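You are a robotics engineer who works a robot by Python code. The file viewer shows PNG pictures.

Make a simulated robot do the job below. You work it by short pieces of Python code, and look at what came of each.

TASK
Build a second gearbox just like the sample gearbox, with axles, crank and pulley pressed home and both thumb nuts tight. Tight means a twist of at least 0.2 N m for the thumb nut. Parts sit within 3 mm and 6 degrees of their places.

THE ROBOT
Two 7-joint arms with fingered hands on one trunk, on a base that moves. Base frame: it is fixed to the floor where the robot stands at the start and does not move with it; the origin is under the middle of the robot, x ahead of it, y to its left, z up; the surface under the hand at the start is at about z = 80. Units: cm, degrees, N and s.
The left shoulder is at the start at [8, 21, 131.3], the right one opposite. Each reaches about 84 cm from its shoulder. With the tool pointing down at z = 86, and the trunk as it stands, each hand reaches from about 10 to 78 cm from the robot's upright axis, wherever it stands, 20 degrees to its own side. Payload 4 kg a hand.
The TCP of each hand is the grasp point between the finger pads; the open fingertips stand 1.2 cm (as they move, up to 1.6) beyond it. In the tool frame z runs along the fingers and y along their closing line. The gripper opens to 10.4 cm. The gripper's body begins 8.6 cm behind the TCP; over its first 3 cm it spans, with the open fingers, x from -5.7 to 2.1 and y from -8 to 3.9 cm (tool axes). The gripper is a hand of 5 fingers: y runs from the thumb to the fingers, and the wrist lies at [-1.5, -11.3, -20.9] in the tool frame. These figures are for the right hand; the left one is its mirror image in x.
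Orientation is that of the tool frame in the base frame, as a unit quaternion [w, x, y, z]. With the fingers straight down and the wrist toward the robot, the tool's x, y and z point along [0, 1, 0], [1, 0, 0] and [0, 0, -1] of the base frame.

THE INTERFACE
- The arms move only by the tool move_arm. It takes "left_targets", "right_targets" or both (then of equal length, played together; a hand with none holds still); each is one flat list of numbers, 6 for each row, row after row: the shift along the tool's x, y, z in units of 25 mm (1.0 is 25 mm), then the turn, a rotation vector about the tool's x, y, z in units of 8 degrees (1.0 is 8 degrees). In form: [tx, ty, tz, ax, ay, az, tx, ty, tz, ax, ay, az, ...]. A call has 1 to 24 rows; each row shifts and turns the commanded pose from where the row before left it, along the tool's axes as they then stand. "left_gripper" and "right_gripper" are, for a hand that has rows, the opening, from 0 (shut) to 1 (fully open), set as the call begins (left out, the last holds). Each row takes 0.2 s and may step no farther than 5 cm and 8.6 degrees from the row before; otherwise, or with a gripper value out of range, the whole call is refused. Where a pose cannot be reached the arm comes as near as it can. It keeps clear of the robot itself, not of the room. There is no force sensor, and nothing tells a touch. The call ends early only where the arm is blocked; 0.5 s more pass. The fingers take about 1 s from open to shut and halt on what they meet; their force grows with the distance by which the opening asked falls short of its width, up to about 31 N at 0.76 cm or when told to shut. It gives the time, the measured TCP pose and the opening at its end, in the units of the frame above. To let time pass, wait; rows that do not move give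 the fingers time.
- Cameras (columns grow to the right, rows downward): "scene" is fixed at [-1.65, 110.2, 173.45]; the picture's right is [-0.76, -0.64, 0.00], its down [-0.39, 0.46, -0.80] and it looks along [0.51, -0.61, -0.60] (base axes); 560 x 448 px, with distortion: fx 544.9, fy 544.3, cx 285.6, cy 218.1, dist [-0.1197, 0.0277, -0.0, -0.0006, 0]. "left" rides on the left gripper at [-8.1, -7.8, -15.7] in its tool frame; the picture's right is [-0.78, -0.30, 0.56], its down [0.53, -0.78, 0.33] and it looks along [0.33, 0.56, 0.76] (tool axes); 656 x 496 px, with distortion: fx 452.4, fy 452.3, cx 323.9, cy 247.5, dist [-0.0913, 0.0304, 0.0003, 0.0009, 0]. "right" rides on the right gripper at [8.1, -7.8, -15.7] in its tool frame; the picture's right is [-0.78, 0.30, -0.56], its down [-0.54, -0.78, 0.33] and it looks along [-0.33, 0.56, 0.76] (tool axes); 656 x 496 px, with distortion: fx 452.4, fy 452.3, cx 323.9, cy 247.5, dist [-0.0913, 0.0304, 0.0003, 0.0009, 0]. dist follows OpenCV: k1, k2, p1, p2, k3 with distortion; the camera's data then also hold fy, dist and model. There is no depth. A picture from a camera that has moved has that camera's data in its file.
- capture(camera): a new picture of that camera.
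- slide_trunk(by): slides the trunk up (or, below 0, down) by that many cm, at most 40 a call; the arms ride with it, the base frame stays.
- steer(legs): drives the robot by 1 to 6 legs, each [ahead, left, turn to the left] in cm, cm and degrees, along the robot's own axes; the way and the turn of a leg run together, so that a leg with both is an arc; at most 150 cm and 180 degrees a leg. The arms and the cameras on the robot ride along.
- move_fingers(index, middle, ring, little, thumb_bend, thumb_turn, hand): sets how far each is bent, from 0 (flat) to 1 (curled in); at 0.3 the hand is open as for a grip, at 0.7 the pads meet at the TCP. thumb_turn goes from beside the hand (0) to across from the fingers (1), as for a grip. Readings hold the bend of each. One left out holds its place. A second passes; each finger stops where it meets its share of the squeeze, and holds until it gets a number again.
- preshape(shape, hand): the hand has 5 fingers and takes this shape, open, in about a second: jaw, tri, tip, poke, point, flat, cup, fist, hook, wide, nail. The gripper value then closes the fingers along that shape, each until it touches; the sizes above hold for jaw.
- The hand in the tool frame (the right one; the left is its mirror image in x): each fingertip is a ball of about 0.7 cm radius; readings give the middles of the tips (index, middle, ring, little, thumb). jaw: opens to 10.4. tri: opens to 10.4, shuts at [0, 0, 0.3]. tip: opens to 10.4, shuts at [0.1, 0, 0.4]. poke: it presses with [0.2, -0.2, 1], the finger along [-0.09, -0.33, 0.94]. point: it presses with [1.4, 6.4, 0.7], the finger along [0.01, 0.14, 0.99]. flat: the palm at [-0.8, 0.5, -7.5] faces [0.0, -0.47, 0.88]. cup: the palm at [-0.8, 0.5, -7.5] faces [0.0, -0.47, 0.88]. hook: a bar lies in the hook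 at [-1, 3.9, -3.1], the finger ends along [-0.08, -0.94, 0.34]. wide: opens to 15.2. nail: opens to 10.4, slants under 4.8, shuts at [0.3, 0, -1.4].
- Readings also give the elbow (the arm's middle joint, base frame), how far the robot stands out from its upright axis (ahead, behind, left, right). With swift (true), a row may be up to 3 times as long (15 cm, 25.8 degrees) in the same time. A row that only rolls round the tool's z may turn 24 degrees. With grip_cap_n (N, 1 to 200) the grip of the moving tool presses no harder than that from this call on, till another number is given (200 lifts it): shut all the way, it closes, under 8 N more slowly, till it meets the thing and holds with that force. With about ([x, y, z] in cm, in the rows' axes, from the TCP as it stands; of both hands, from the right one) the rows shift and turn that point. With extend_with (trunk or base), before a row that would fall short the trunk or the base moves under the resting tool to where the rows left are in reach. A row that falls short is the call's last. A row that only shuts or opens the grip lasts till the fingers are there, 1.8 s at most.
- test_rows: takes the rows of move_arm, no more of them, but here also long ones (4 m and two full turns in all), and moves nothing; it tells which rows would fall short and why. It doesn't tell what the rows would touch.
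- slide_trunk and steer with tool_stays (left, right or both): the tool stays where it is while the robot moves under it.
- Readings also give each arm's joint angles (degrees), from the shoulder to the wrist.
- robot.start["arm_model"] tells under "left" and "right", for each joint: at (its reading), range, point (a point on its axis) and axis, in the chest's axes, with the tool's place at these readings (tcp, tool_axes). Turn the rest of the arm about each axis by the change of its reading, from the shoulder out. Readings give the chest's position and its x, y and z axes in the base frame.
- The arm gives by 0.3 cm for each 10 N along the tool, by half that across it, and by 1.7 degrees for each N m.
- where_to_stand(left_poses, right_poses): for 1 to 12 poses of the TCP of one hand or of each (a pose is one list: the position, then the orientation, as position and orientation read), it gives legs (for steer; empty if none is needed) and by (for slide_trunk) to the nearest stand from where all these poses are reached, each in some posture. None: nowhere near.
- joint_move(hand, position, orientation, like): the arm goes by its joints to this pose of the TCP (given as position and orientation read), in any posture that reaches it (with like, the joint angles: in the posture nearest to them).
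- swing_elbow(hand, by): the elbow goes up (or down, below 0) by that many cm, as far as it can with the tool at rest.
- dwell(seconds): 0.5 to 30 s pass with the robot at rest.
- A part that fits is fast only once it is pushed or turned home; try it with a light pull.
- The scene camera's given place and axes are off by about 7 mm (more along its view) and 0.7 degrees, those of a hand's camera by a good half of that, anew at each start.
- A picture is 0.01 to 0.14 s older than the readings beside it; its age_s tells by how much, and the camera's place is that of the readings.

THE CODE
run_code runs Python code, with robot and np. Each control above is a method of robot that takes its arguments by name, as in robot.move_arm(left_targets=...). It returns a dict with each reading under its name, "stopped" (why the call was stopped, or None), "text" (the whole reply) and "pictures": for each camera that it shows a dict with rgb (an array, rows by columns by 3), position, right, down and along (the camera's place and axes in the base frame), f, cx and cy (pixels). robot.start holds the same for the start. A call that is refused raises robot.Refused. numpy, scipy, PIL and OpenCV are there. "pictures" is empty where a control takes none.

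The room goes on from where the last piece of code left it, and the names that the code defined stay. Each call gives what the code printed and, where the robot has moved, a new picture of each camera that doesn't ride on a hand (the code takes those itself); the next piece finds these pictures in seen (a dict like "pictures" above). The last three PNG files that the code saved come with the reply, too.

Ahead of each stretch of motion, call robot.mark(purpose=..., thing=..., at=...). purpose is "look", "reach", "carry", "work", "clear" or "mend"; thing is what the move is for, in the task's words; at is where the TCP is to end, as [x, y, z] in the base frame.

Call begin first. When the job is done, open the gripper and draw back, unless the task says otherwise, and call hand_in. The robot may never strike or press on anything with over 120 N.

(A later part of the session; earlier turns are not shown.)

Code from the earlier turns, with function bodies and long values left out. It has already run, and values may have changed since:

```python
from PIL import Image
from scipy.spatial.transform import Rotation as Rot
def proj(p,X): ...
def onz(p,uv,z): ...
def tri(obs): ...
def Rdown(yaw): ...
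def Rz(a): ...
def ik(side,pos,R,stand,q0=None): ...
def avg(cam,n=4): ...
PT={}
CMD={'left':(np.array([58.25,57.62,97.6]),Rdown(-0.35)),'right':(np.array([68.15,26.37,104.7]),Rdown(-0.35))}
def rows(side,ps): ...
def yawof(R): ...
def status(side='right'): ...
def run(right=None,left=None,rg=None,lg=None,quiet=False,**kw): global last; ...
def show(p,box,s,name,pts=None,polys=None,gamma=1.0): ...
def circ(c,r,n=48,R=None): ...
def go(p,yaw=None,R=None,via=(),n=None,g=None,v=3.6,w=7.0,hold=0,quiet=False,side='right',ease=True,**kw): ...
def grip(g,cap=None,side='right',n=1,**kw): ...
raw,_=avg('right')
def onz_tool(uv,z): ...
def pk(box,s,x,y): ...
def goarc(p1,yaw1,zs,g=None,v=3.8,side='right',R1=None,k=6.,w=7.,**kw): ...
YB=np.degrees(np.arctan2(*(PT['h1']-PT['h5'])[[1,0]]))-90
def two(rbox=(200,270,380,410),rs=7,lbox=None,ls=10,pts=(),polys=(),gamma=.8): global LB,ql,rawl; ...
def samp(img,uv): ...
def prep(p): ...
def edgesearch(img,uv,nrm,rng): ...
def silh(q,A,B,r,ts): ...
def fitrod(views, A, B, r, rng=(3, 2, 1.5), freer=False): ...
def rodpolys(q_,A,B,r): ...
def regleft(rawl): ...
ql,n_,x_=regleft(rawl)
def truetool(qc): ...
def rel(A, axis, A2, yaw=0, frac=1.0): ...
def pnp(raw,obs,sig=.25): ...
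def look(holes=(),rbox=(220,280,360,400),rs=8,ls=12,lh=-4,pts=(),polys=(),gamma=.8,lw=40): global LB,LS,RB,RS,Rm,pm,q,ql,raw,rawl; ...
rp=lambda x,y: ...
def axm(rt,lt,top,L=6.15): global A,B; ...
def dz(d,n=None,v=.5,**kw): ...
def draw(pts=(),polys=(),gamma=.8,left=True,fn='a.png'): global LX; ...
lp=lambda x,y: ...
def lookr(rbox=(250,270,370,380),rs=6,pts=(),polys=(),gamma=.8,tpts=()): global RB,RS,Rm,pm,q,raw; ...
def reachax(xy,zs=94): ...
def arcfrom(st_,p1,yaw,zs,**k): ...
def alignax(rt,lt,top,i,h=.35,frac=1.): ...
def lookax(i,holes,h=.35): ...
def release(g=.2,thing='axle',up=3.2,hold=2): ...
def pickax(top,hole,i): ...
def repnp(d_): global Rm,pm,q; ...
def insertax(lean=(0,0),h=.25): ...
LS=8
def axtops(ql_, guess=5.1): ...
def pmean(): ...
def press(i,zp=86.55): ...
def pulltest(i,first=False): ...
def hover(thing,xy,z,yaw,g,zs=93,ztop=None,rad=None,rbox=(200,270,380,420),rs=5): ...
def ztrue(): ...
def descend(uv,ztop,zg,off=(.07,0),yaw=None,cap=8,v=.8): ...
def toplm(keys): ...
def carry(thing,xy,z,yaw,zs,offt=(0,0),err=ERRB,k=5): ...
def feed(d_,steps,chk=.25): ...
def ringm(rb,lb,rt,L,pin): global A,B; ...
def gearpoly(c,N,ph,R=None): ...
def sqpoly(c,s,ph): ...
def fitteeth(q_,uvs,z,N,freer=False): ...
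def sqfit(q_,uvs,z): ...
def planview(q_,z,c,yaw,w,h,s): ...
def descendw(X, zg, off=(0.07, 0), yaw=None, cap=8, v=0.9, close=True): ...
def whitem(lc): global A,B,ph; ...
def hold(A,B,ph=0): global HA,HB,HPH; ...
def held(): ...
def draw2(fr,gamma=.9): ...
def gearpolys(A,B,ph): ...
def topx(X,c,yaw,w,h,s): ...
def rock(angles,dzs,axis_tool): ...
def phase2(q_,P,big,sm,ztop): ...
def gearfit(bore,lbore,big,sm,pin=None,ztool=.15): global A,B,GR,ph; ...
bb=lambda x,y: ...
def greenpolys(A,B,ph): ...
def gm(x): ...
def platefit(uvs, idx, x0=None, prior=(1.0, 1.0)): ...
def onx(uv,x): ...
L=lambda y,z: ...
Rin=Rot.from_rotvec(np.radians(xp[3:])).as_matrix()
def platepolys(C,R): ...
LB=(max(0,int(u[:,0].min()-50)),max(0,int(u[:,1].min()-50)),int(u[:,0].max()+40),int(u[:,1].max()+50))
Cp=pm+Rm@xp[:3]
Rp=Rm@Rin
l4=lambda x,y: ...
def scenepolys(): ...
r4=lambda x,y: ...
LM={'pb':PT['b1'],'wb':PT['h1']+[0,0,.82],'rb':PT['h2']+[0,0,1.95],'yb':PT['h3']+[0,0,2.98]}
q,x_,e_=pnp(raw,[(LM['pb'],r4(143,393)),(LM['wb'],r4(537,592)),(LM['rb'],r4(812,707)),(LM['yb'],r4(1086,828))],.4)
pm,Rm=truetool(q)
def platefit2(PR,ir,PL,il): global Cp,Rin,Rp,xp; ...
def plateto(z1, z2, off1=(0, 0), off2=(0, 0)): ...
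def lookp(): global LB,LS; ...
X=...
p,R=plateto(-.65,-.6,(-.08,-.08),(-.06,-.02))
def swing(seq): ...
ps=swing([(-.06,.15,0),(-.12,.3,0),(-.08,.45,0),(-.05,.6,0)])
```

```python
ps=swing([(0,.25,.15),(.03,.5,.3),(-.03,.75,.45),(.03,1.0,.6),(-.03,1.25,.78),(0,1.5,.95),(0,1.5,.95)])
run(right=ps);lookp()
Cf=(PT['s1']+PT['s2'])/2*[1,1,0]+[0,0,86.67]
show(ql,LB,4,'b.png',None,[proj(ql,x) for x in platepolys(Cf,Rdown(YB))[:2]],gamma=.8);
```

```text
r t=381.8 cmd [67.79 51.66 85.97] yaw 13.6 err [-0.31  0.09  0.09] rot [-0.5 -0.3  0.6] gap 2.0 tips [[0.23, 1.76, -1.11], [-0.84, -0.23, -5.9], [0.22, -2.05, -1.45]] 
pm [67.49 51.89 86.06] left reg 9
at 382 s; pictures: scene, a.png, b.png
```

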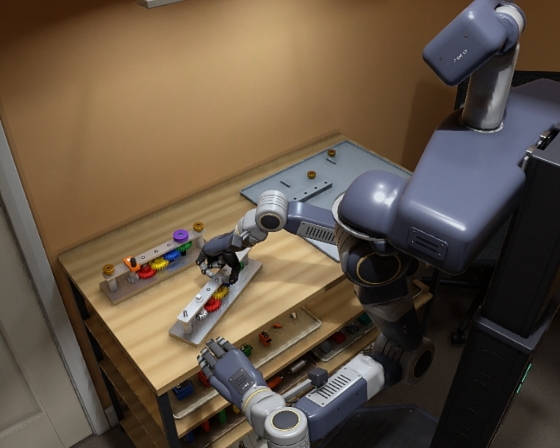

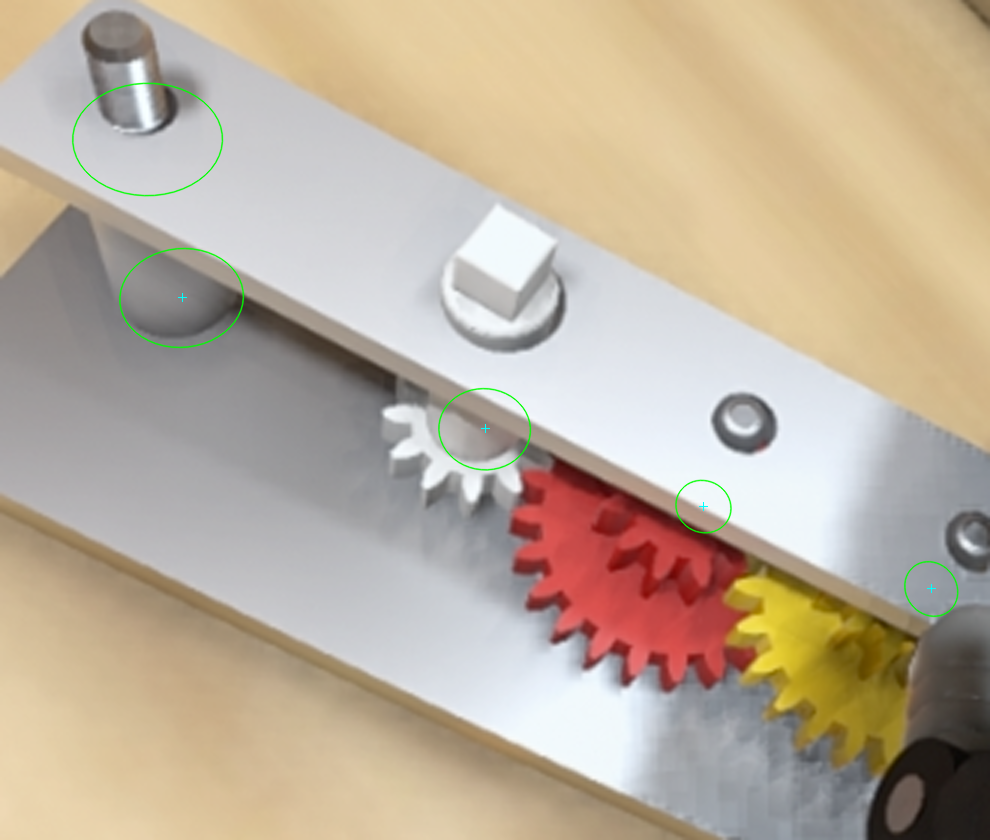

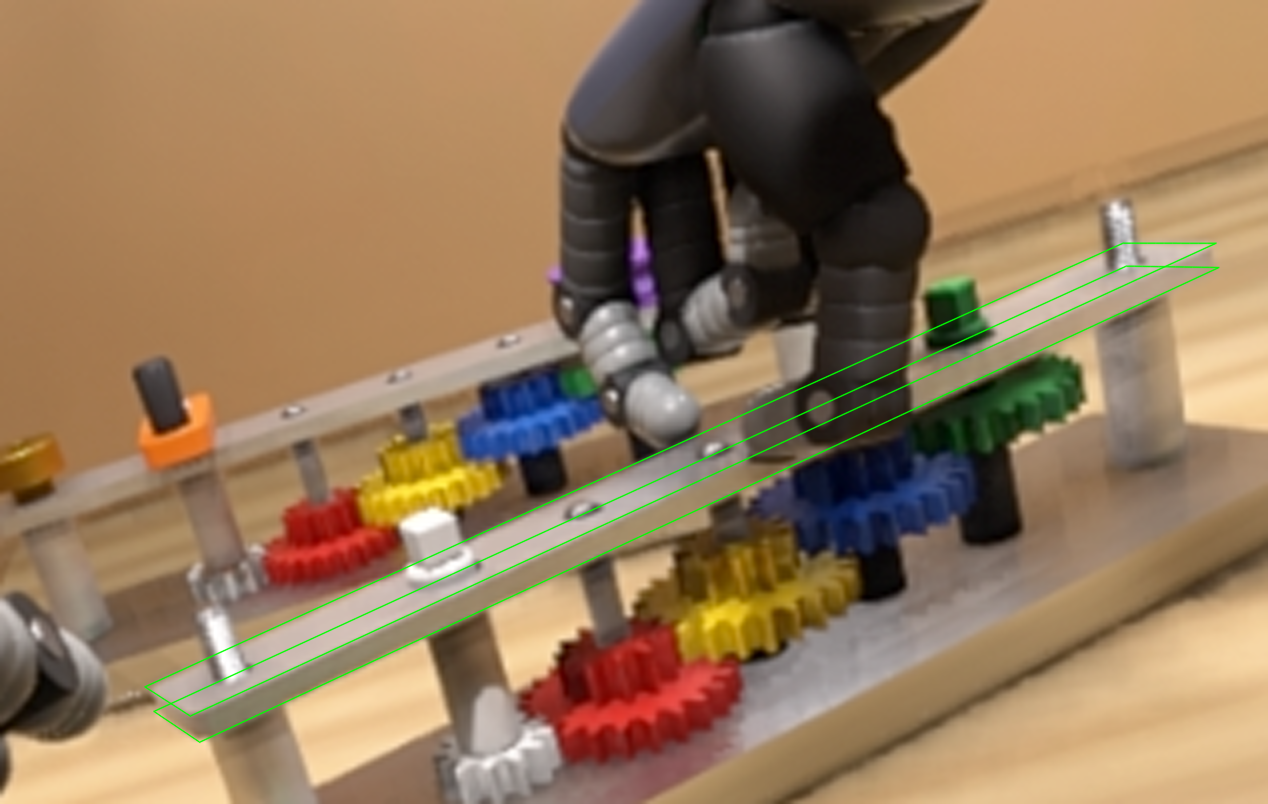

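```python
c,R=CMD['right'];robot.mark(purpose='clear',thing='top plate',at=(c+[0,0,5]).tolist())
R2=Rdown(10);rv=Rot.from_matrix(R.T@R2).as_rotvec()
run(right=[(c,R)]*3+[(c+[0,0,z],R@Rot.from_rotvec(rv*f).as_matrix()) for z,f in ((.5,0),(1.6,.2),(3.3,.6),(5,1))],rg=.4)
look(rbox=(0,130,330,410),rs=3);QP=(q,raw);QPL=ql
robot.mark(purpose='reach',thing='thumb nut',at=[82.7,-3.0,82.0])
last=robot.preshape(shape='tri',hand='right')
hover('thumb nut',(82.7,-3.0),84.9,0,.38,zs=92,ztop=82.05,rad=1.3,rbox=(220,260,380,400),rs=6)
```

```text
r t=384.5 cmd [67.79 51.66 90.97] yaw 10.0 err [-0.25  0.21 -0.01] rot [-0.2 -0.4  0.5] gap 4.19 tips [[0.08, 2.85, -1.3], [-0.95, -0.44, -4.71], [0.2, -2.92, -1.54]] 
pm [67.45 51.87 90.9 ] left reg 8
r t=390.4 cmd [82.7 -3.  84.9] yaw 0.0 err [-0.07  0.23  0.29] rot [-0.  -0.   0.2] gap 3.94 tips [[0.93, 2.63, 0.44], [-0.97, 2.61, 0.35], [0.0, -2.72, 0.3]] 
pm [82.59 -2.75 85.22]
at 390 s; pictures: scene, a.png
```

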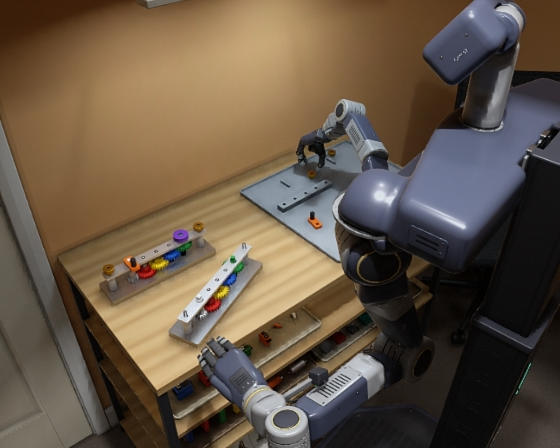

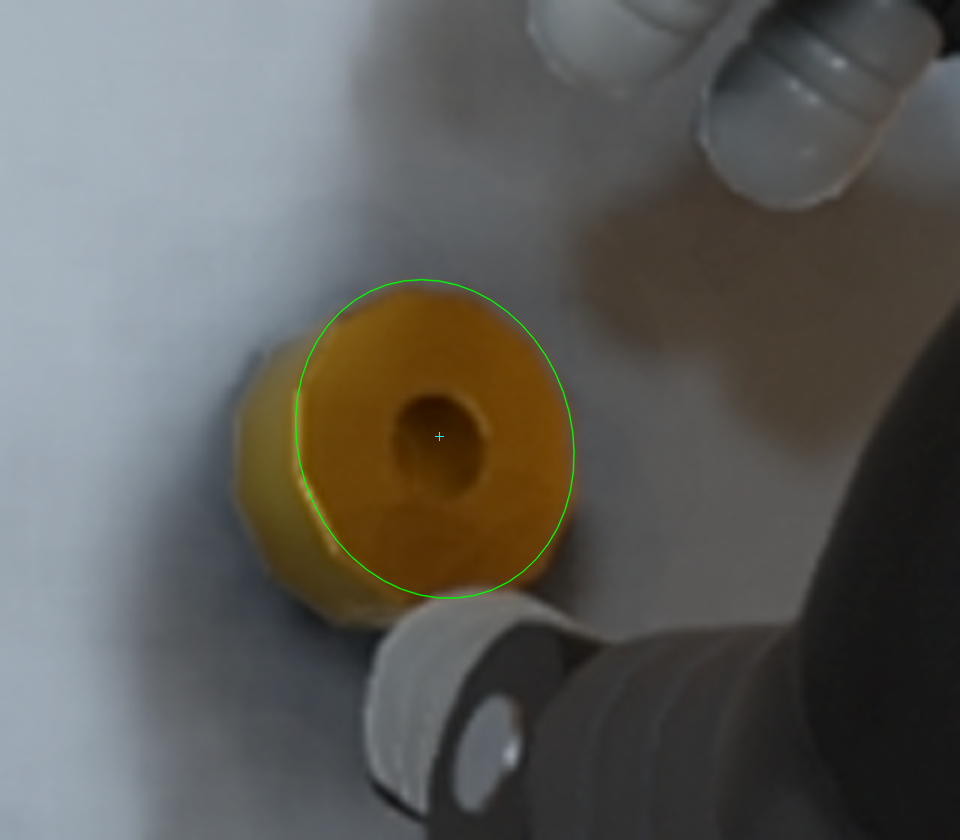

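```python
Xn=onz(q,rp(439,446),82.05);print(Xn)
robot.mark(purpose='reach',thing='thumb nut',at=[Xn[0],Xn[1],82.0])
descendw(Xn,81.95,off=(.0,-.1),cap=12,close=False)
grip(0,cap=12,n=3)
lookr(rbox=(240,250,400,390),rs=5)
st=(19.41,33.94,-.4,121.3)
for k in ('s2','s1'):
    print(k)
    qq=np.array([-60.,38,26,84,-29,-81,16])
    for y in list(range(15,106,15))+list(range(0,-181,-15)):
        if y==0: qq=np.array([-60.,38,26,84,-29,-81,16])
        e,qq=ik('right',PT[k]+[0,0,1],Rdown(y),st,qq);print((y,round(e,2)),end=' ')
    print()
```

```text
[82.63 -3.04 82.05]
obj tool [-0.24 -0.02  3.05]
r t=391.6 cmd [82.78 -3.24 81.75] yaw 0.0 err [0.1  0.32 0.06] rot [-0.  -0.   0.2] gap 3.94 tips [[0.93, 2.63, 0.44], [-0.97, 2.61, 0.35], [0.0, -2.72, 0.3]] 
r t=393.6 cmd [82.78 -3.24 81.75] yaw 0.0 err [0.1  0.35 0.06] rot [-0.  -0.   0.2] gap 1.87 tips [[1.03, 1.73, 0.45], [-0.87, 1.6, 0.42], [0.03, -1.71, 0.3]] 
pm [82.88 -3.09 81.92]
s2
(15, np.float64(0.0)) (30, np.float64(0.0)) (45, np.float64(0.0)) (60, np.float64(0.0)) (75, np.float64(0.0)) (90, np.float64(0.0)) (105, np.float64(0.0)) (0, np.float64(0.0)) (-15, np.float64(0.0)) (-30, np.float64(0.0)) (-45, np.float64(0.0)) (-60, np.float64(0.0)) (-75, np.float64(0.0)) (-90, np.float64(0.0)) (-105, np.float64(0.0)) (-120, np.float64(0.92)) (-135, np.float64(1.67)) (-150, np.float64(2.83)) (-165, np.float64(4.71)) (-180, np.float64(6.81)) 
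s1
(15, np.float64(0.0)) (30, np.float64(0.0)) (45, np.float64(0.0)) (60, np.float64(0.0)) (75, np.float64(0.0)) (90, np.float64(0.0)) (105, np.float64(0.0)) (0, np.float64(0.0)) (-15, np.float64(0.0)) (-30, np.float64(1.79)) (-45, np.float64(3.67)) (-60, np.float64(5.45)) (-75, np.float64(7.04)) (-90, np.float64(8.38)) (-105, np.float64(9.38)) (-120, np.float64(10.01)) (-135, np.float64(11.08)) (-150, np.float64(12.51)) (-165, np.float64(14.02)) (-180, np.float64(15.35))
at 394 s; pictures: scene, a.png
```

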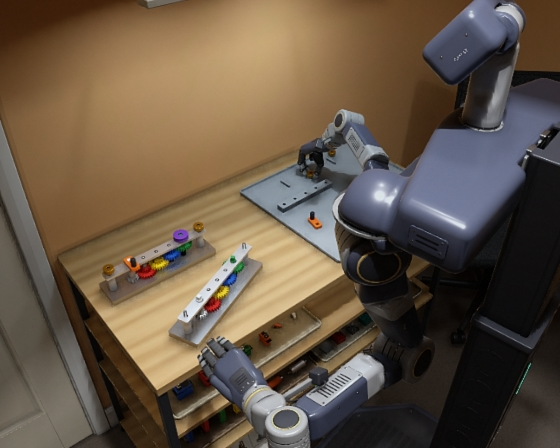

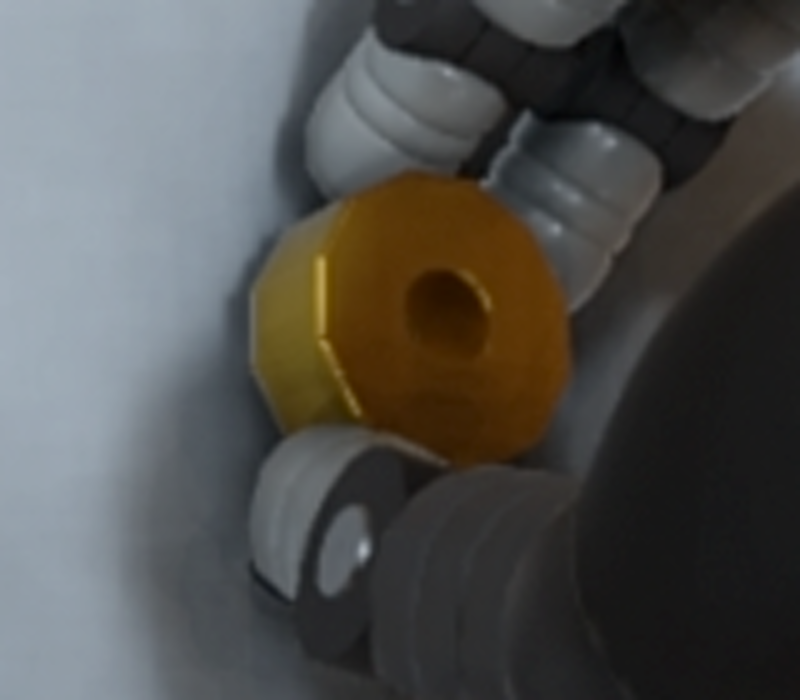

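```python
for y0 in (60,90):
    tp=PT['s2']+[.25,-.15,2.6]
    ps=[(np.r_[CMD['right'][0][:2],92],Rdown(0)),(tp+[0,0,1],Rdown(y0)),(tp-[0,0,2],Rdown(y0))]+[(tp-[0,0,2],Rdown(y)) for y in range(y0-15,-136,-15)]
    r_=robot.test_rows(right_targets=rows('right',ps));print(y0,len(ps),r_['text'][:900])
```

```text
60 16 right hand would fall short: row 15, 16 (row 15: joint 4 at its end (1 is at the shoulder); short by 0.1 cm and 15.0 degrees; no clear posture reaches the last pose from here; it does with the base 10.0 cm ahead and 0.0 to the left; it does with the tool turned by [21.0, -21.0, 0.0] degrees about the base axes; with extend_with the robot looks for a place from which the rows are in reach)
right fingertips at the last pose, as now bent (base frame): [[69.9, 38.1, 88.4], [68.7, 39.4, 88.4], [69.1, 42.2, 95.1], [68.4, 43.1, 95.6], [71.7, 41.2, 88.5]]
90 18 right hand would fall short: row 17, 18 (row 17: joint 4 at its end (1 is at the shoulder); short by 0.1 cm and 15.0 degrees; no clear posture reaches the last pose from here; it does with the base 10.0 cm ahead and 0.0 to the left; it does with the tool turned by [21.0, -21.0, 0.0] degrees about the base axes; with extend_with the robot looks for a place from which the rows are in reach)
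right fingertips at the last pose, as now bent (base frame): [[69.9, 38.1, 88.4], [68.7, 39.4, 88.4], [69.1, 42.2, 95.1], [68.4, 43.1, 95.6], [71.7, 41.2, 88.5]]
at 394 s; pictures: scene
```

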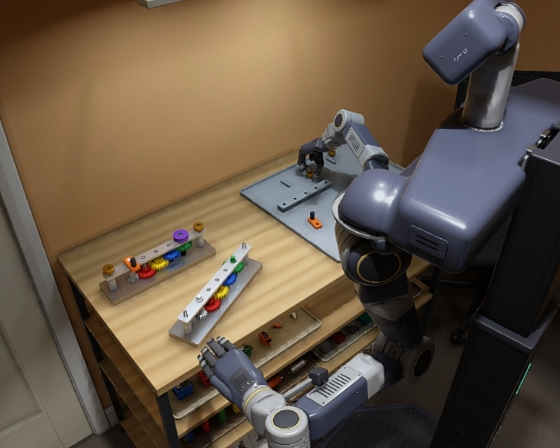

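```python
print('bore in tool',onz_tool(rp(447,314),-.18))
PT['g']=PT['h5']*[1,1,0]+[0,0,87.97]
carry('thumb nut',PT['s2'],90.85,40,94,offt=(0.05,.05),err=np.array([-.28,.15,0]))
look(rbox=(130,130,400,400),rs=3,ls=10,lh=-2,lw=40,pts=[PT[k] for k in ('t3','t4','g','s2')])
```

```text
bore in tool [-0.05  0.26 -0.18]
r t=398.1 cmd [70.7  39.63 90.85] yaw 40.0 err [-0.31  0.21  0.17] rot [-0.3 -0.4  0.1] gap 1.85 tips [[0.89, 1.57, 0.41], [-0.87, 1.6, 0.42], [0.03, -1.71, 0.3]] 
pm [70.32 39.79 91.02] left reg 9
at 398 s; pictures: scene, a.png
```

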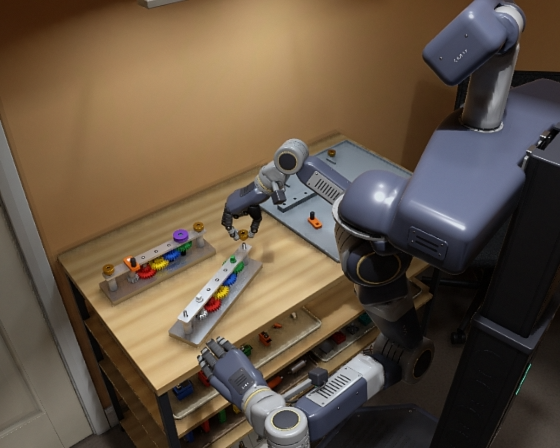

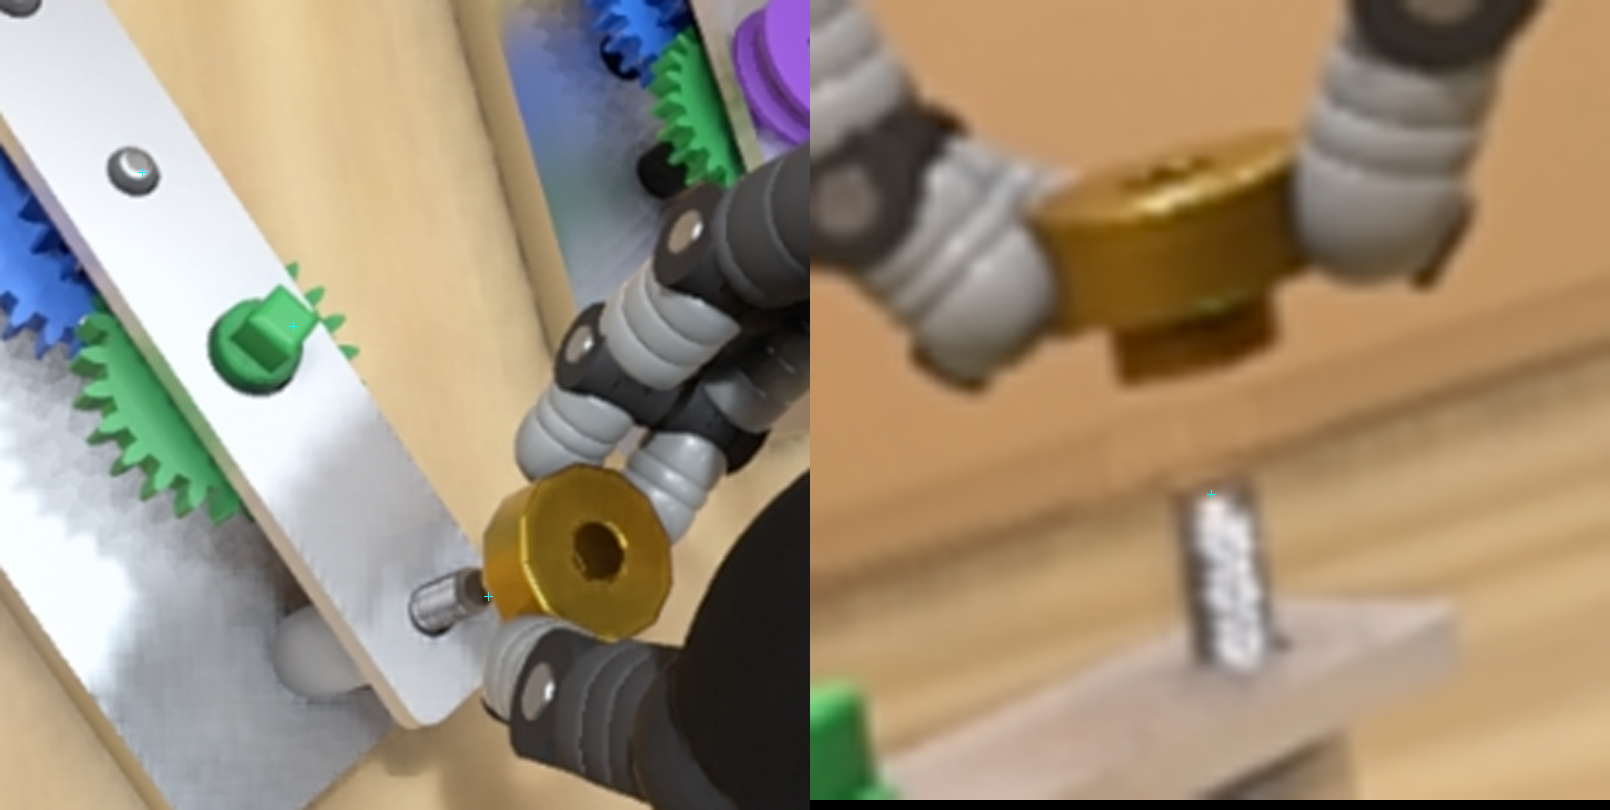

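```python
repnp({'t4':(136,165),'g':(287,316),'s2':(480,589)})
B,e=tri([(q,rp(599,550)),(ql,lp(1168,172))]);print(B-PT['s2'],e,Rm.T@(B-pm))
A=B-np.array([0,0,1.8]);print((proj(ql,A)[0]-LB[:2]+.5)*LS+[LX,0])
def nutpolys(A,B,ph=0):
    ax=(B-A)/np.linalg.norm(B-A);R=Rot.from_rotvec(np.cross([0,0,1],ax)).as_matrix()
    return [circ(B,1.3,R=R),circ(B,.42,R=R),circ(B-ax*1.15,1.3,R=R),circ(A,.78,R=R)]
draw([PT['s2']],nutpolys(A,B)+[circ(PT['s2'],.4),circ(PT['s2']-[0,0,1.53],.4)])
```

```text
pnp [ 0.09  0.11 -0.01 -0.04  0.04 -0.04] [[0.0, -0.2], [-0.2, 0.7], [0.3, -0.1]] pm [70.36 39.63 91.04]
[ 0.14 -0.11  3.06] [[-0.0, 0.0], [-0.0, -0.0]] [-0.06  0.22 -0.22]
[1195.45  360.9 ]
at 398 s; pictures: a.png
```

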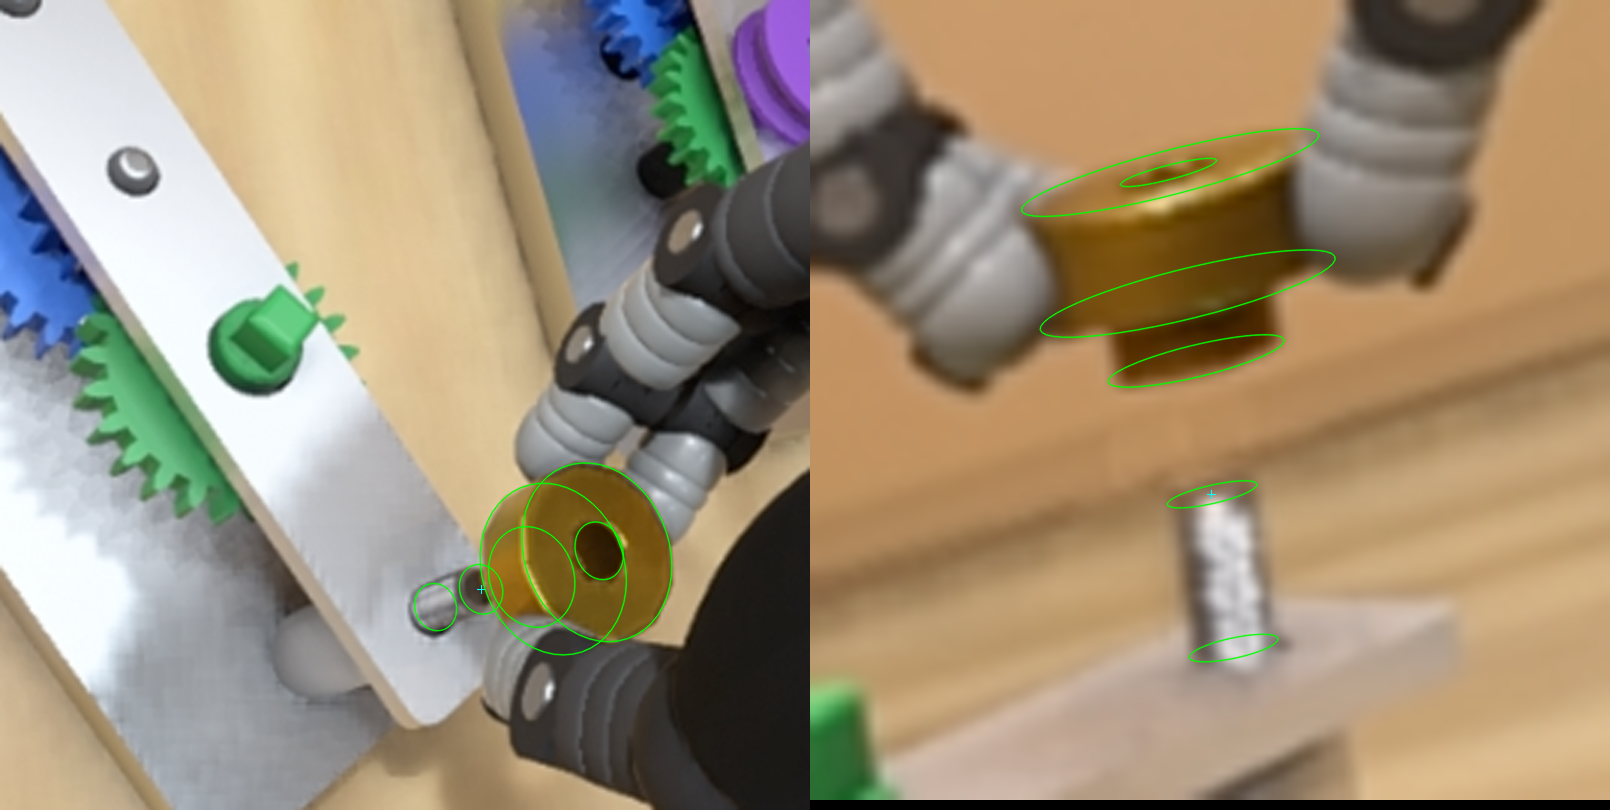

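```python
hold(A,B);p,R=rel(A,[0,0,1],PT['s2']+[0,0,.25])
robot.mark(purpose='carry',thing='thumb nut',at=(p-[0,0,.6]).tolist())
go(p,R=R,n=2)
look(rbox=(130,100,400,400),rs=3,ls=10,lh=-2,lw=40)
draw([PT[k] for k in ('t4','g','s2')],nutpolys(*held())+[circ(PT['s2']-[0,0,1.53],.45)]);print(held()[0]-PT['s2'])
```

```text
r t=398.8 cmd [70.56 39.74 89.84] yaw 40.0 err [-0.23  0.22 -0.04] rot [-0.1 -0.3  0.2] gap 1.85 tips [[0.89, 1.57, 0.41], [-0.87, 1.6, 0.42], [0.03, -1.71, 0.3]] 
pm [70.3  39.88 89.87] left reg 9
[0.07 0.13 0.08]
at 399 s; pictures: scene, a.png
```

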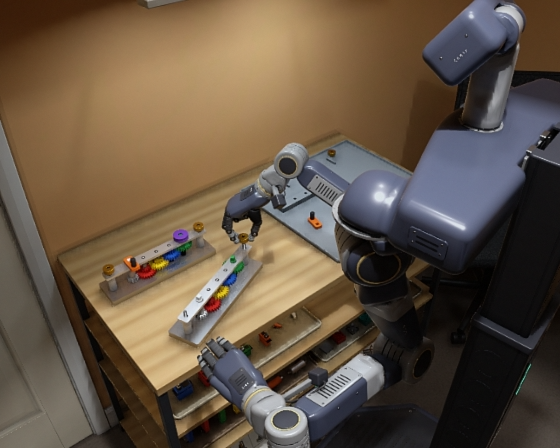

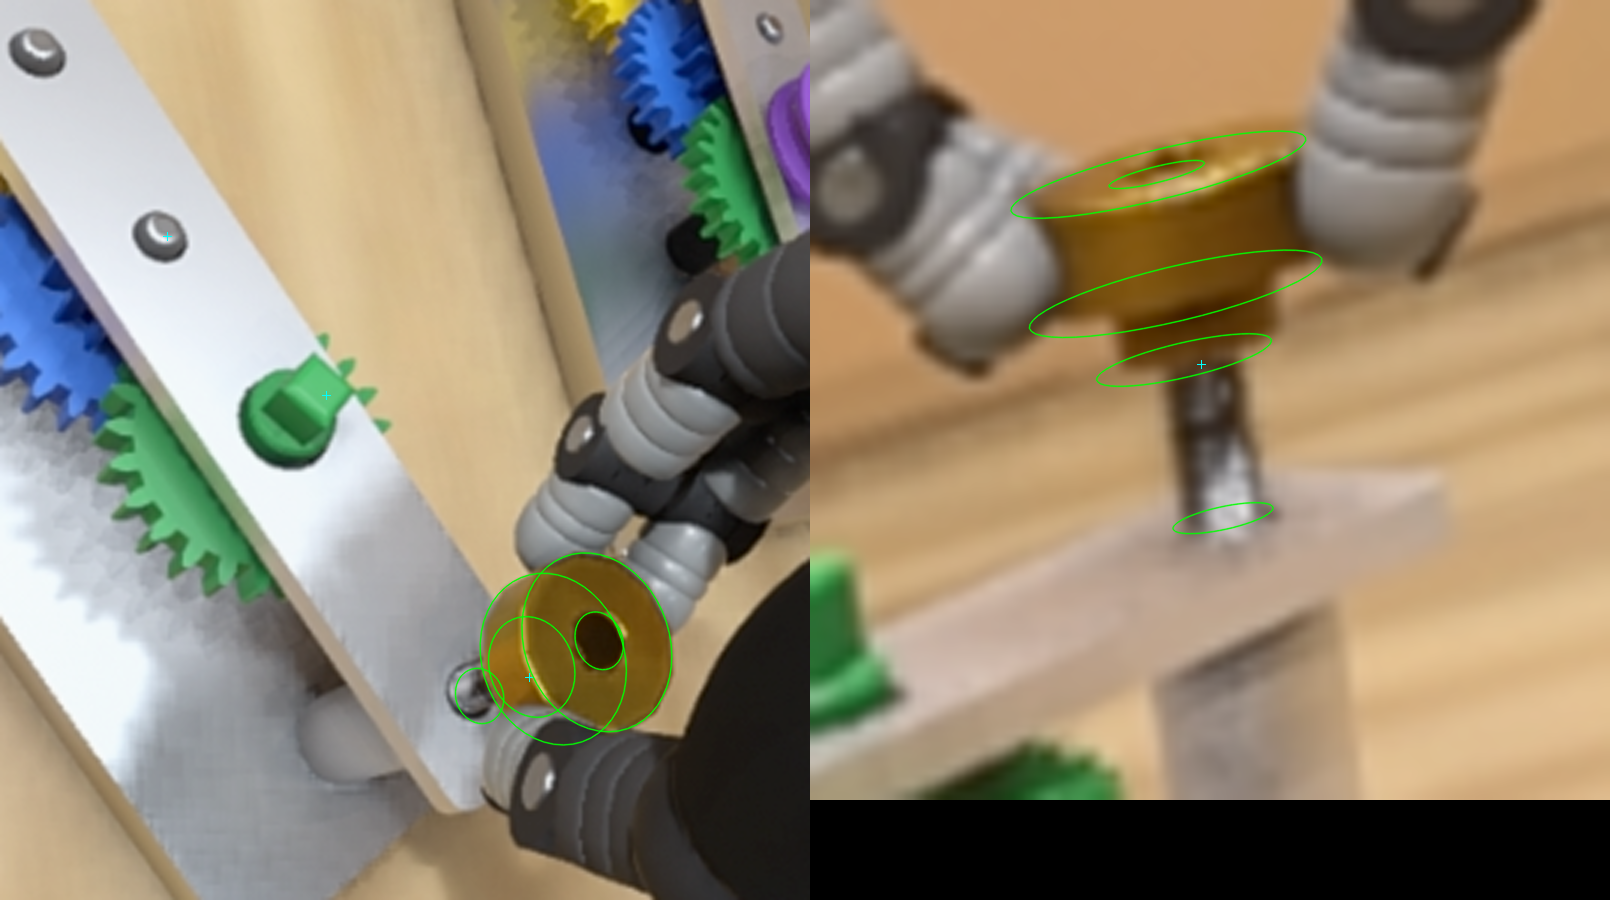

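```python
PT['p2']=PT['s2']-[0,0,1.53];PT['p1']=PT['s1']-[0,0,1.53]
repnp({'t3':(38,46),'t4':(161,231),'g':(319,385),'p2':(472,690)})
B,e=tri([(q,rp(599,640)),(ql,lp(1168,161))]);print(B-PT['s2'],e,held()[1]-PT['s2'])
d_=PT['s2']-(B+held()[1])/2;print(d_)
ok=feed([d_[0],d_[1]-.02,0],[.15,.35,.55])
look(rbox=(130,100,400,400),rs=3,ls=10,lh=-2,lw=40)
draw([PT[k] for k in ('t4','g','s2')],nutpolys(*held()));print(held()[0]-PT['s2'])
```

```text
pnp [ 0.1   0.08 -0.05 -0.01  0.02 -0.05] [[-0.4, -0.1], [0.2, -0.1], [0.0, 1.5], [0.2, -0.1]] pm [70.33 39.75 89.94]
[ 0.09 -0.    1.97] [[-0.1, 0.3], [-0.1, -0.0]] [0.11 0.   1.95]
[-0.1   0.   -1.96]
r t=400.1 cmd [70.46 39.72 89.29] yaw 40.0 err [-0.22  0.14  0.19] rot [-0.1 -0.3  0.2] gap 1.85 tips [[0.89, 1.57, 0.41], [-0.87, 1.6, 0.42], [0.03, -1.71, 0.3]] 
ez 0.07
pm [70.18 39.93 89.25] left reg 9
[-0.05  0.19 -0.54]
at 400 s; pictures: scene, a.png
```

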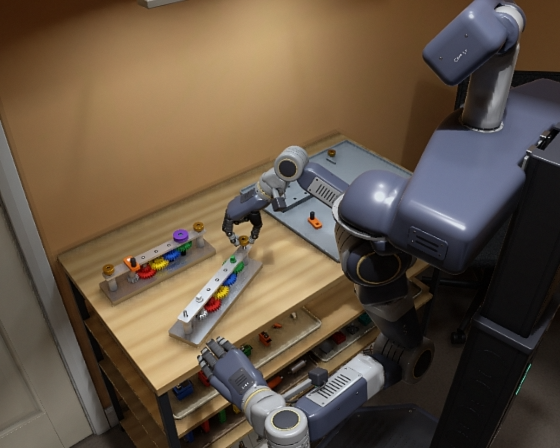

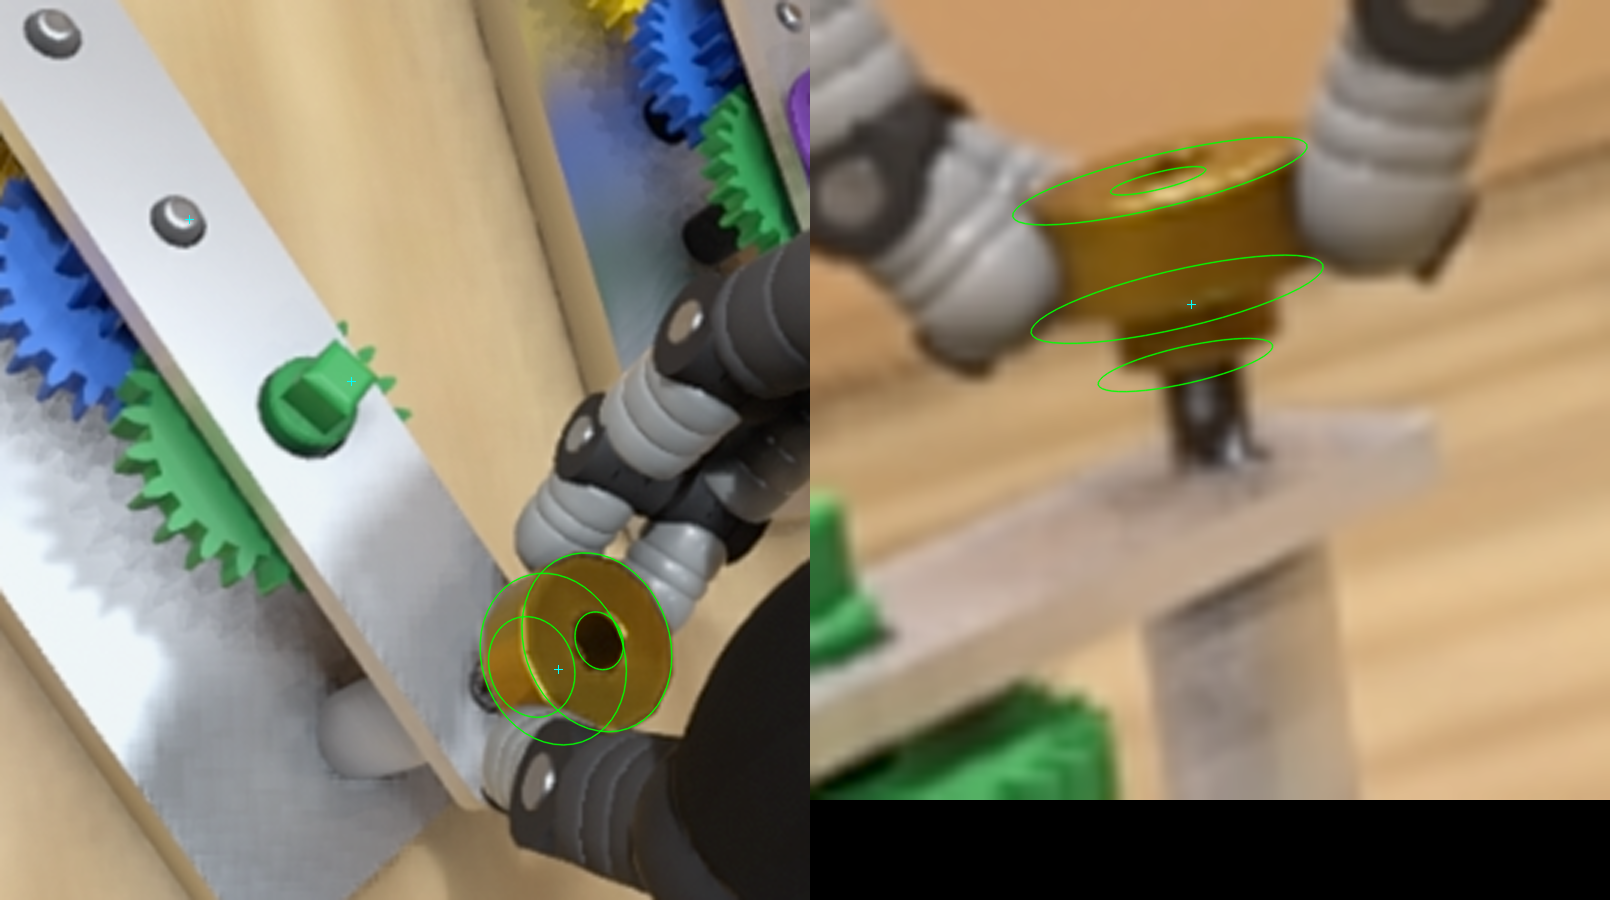

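```python
ok=feed([0,0,0],[.2,.4])
def nutlook(k,zs=(0,)):
    global LB,LS
    look(rbox=(230,230,400,400),rs=4,ls=10,lh=-2,lw=40)
    u=proj(ql,PT[k]-[0,0,.2])[0].round().astype(int);LB=(int(u[0]-36),int(u[1]-34),int(u[0]+36),int(u[1]+34));LS=10
    P0=PT[k]*[1,1,0]+[0,0,86.67];side=np.cross(P0-ql['position'],[0,0,1]);side/=np.linalg.norm(side)
    pts=[P0+[0,0,z] for z in np.arange(0,3.6,.5)]
    draw2(lambda c:[proj(c,np.array([x-side*.06,x+side*.06])) for x in pts]+([proj(c,circ(P0,.78))] if c is ql else []))
nutlook('s2')
```

```text
r t=401.0 cmd [70.46 39.72 88.89] yaw 40.0 err [-0.16  0.22  0.03] rot [-0.1 -0.3  0.2] gap 1.85 tips [[0.89, 1.57, 0.41], [-0.87, 1.6, 0.42], [-0.1, -1.67, 0.29]] 
ez 0.02
pm [70.11 39.81 88.9 ] left reg 9
at 401 s; pictures: scene, a.png
```

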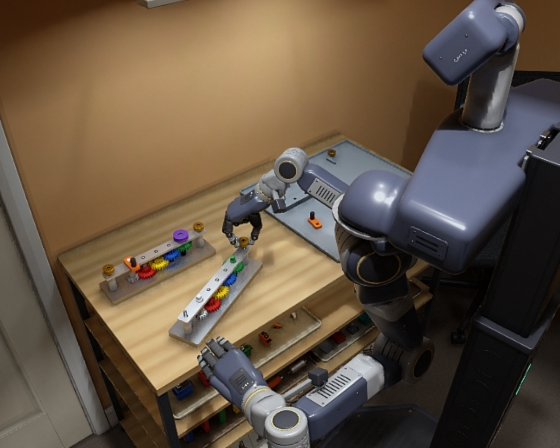

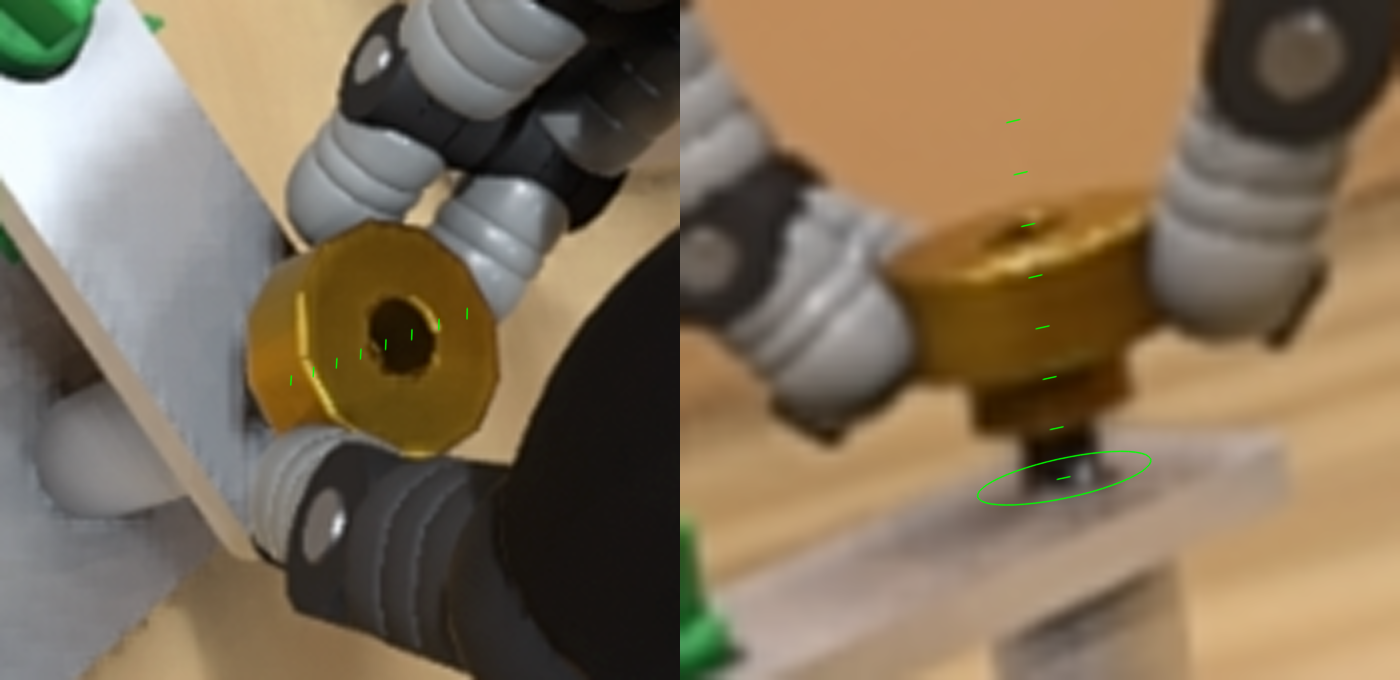

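```python
ok=feed([0,0,0],[.2,.4]);nutlook('s2')
```

```text
r t=401.8 cmd [70.46 39.72 88.49] yaw 40.0 err [-0.26  0.26  0.13] rot [-0.1 -0.3  0.2] gap 1.85 tips [[0.8, 1.59, 0.36], [-0.87, 1.6, 0.42], [-0.1, -1.67, 0.29]] 
ez 0.13
pm [70.14 39.99 88.61] left reg 9
at 402 s; pictures: scene, a.png
```

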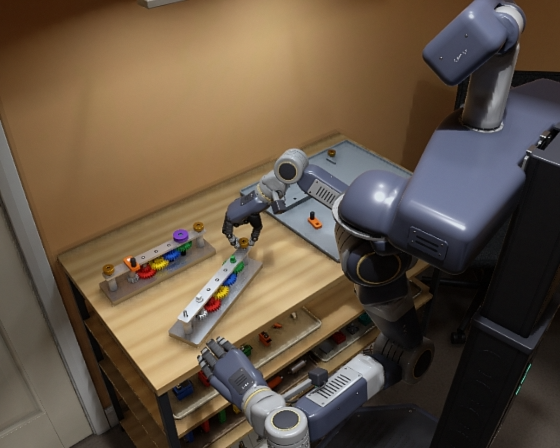

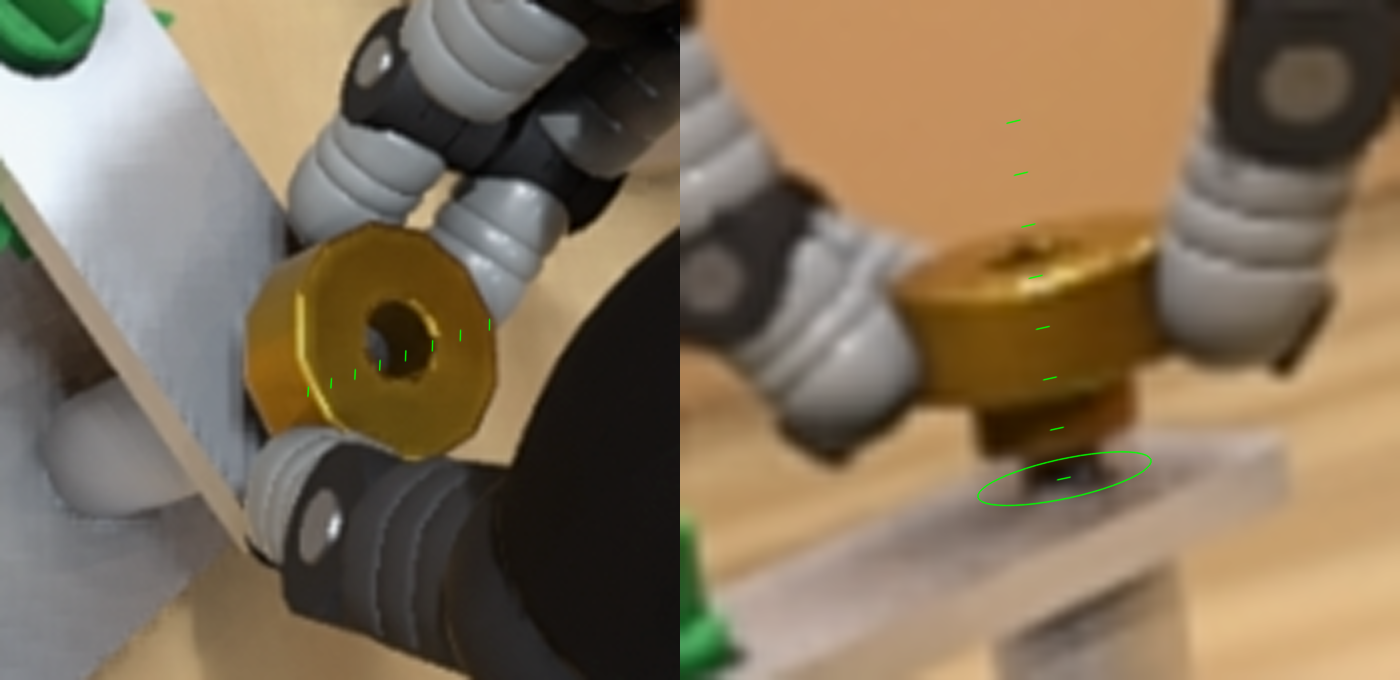

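```python
def roll(y1,step=16,**kw):
    c,R=CMD['right'];y0=yawof(R);n=int(np.ceil(abs(y1-y0)/step))+1
    wt=np.ones(n);wt[0]=wt[-1]=.5;f=np.cumsum(wt)/wt.sum()
    return run(right=[(c,Rz((y1-y0)*a)@R) for a in f],**kw)
robot.mark(purpose='work',thing='thumb nut',at=CMD['right'][0].tolist())
roll(-95,step=14);nutlook('s2');print(last['right_elbow'],last['right_joint angles'])
```

```text
r t=404.4 cmd [70.46 39.72 88.49] yaw -95.0 err [-0.21  0.24  0.09] rot [-0.6 -0.4  0.3] gap 1.86 tips [[0.81, 1.52, 0.4], [-0.9, 1.42, 0.29], [-0.07, -1.8, 0.36]] 
pm [70.18 39.94 88.74] left reg 9
[44.79, 34.26, 109.26] [-48.5, 70.0, 34.3, 20.1, -61.3, -110.8, 127.3]
at 404 s; pictures: scene, a.png
```

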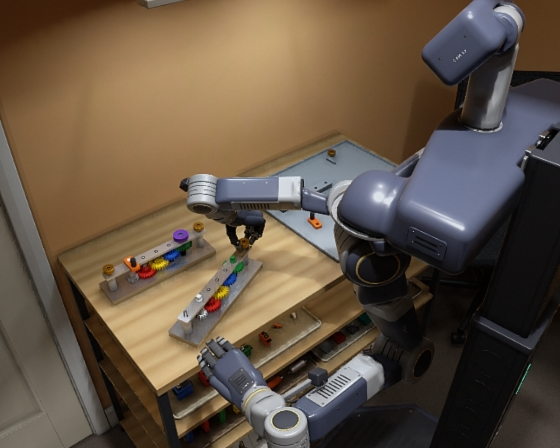

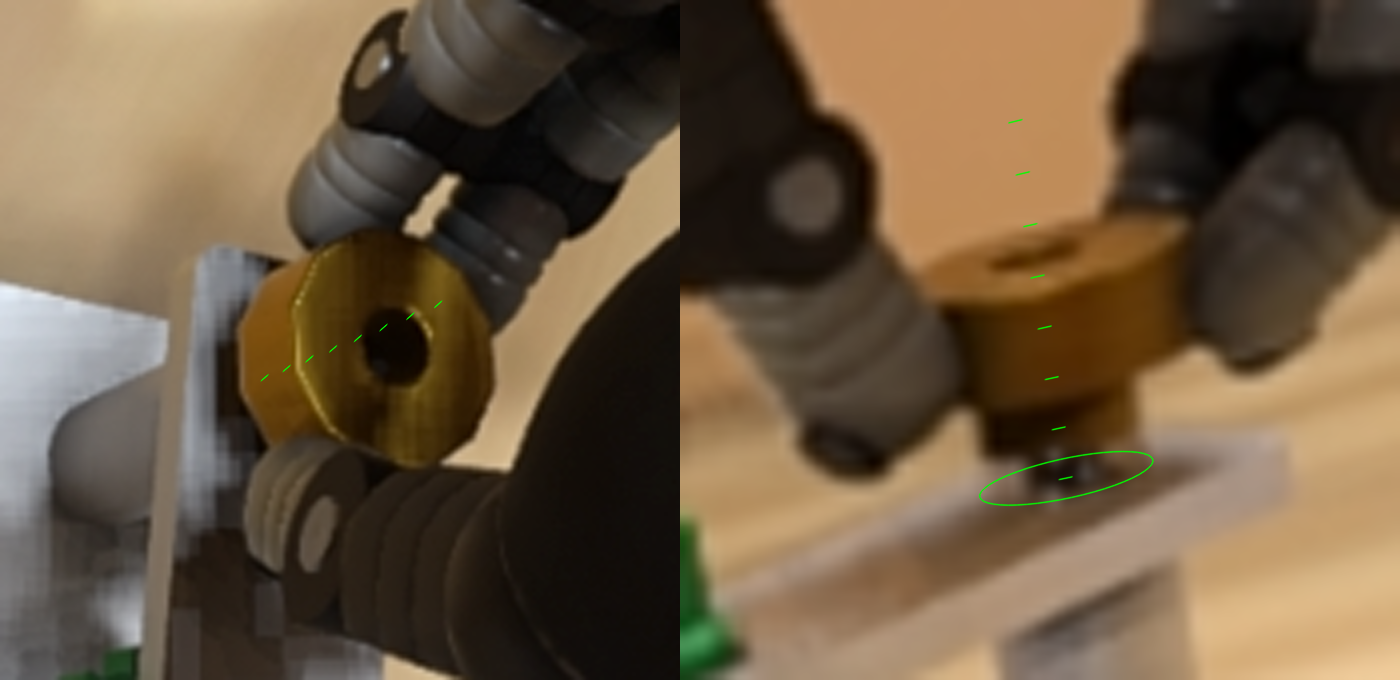

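```python
def nutshot(k):
    a,_=avg('right',2);l,_=avg('left',4);ql_,_,_=regleft(l)
    P0=PT[k]*[1,1,0]+[0,0,86.67];u=proj(ql_,P0+[0,0,1.3])[0].round().astype(int);lb=(int(u[0]-26),int(u[1]-22),int(u[0]+26),int(u[1]+22))
    side=np.cross(P0-ql_['position'],[0,0,1]);side/=np.linalg.norm(side)
    i1=show(a,(280,270,368,358),4,None,gamma=.7);i2=show(ql_,lb,8,None,None,[proj(ql_,np.array([P0+[0,0,z]-side*.08,P0+[0,0,z]+side*.08])) for z in (0,1.8,2.3)],gamma=.8)
    return np.hstack([i1,i2])
def stroke(k,y0,y1,z=None,cap=12,g=.33,step=16,shots=None):
    c,R=CMD['right'];ya=yawof(R);n=int(np.ceil(abs(y0-ya)/20))+1
    wt=np.ones(n);wt[0]=wt[-1]=.5;f=np.cumsum(wt)/wt.sum()
    ps=[(c,R)]*2+[(c,Rz((y0-ya)*a)@R) for a in f]
    if z is not None: ps.append((np.r_[c[:2],z],ps[-1][1]))
    run(right=ps,rg=g,quiet=True)
    grip(0,cap=cap,quiet=True);status()
    if shots is not None: a=nutshot(k)
    roll(y1,step=step)
    if shots is not None: shots.append(np.hstack([a,nutshot(k)]))
S=[]
for i in range(2): stroke('s2',85,-90,shots=S)
Image.fromarray(np.vstack(S)).save('a.png')
```

```text
r t=409.2 cmd [70.46 39.72 88.49] yaw 85.0 err [-0.29  0.11  0.1 ] rot [-0.4 -0.3  0.2] gap 1.98 tips [[0.85, 1.71, 0.32], [-0.88, 1.81, 0.3], [0.02, -1.72, 0.31]] 
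r t=412.2 cmd [70.46 39.72 88.49] yaw -90.0 err [-0.16  0.44  0.05] rot [-0.6 -0.5  0. ] gap 1.82 tips [[0.94, 1.65, 0.36], [-0.91, 1.65, 0.42], [0.11, -1.7, 0.31]] 
r t=417.3 cmd [70.46 39.72 88.49] yaw 85.0 err [-0.28  0.21  0.15] rot [-0.4 -0.3  0.3] gap 2.14 tips [[0.92, 1.73, 0.47], [-0.85, 1.74, 0.43], [-0.03, -1.66, 0.28]] 
r t=420.2 cmd [70.46 39.72 88.49] yaw -90.0 err [-0.06  0.31 -0.01] rot [-0.6 -0.2  0. ] gap 2.11 tips [[0.96, 1.57, 0.29], [-0.91, 1.6, 0.36], [-0.02, -1.8, 0.26]]
at 420 s; pictures: scene, a.png
```

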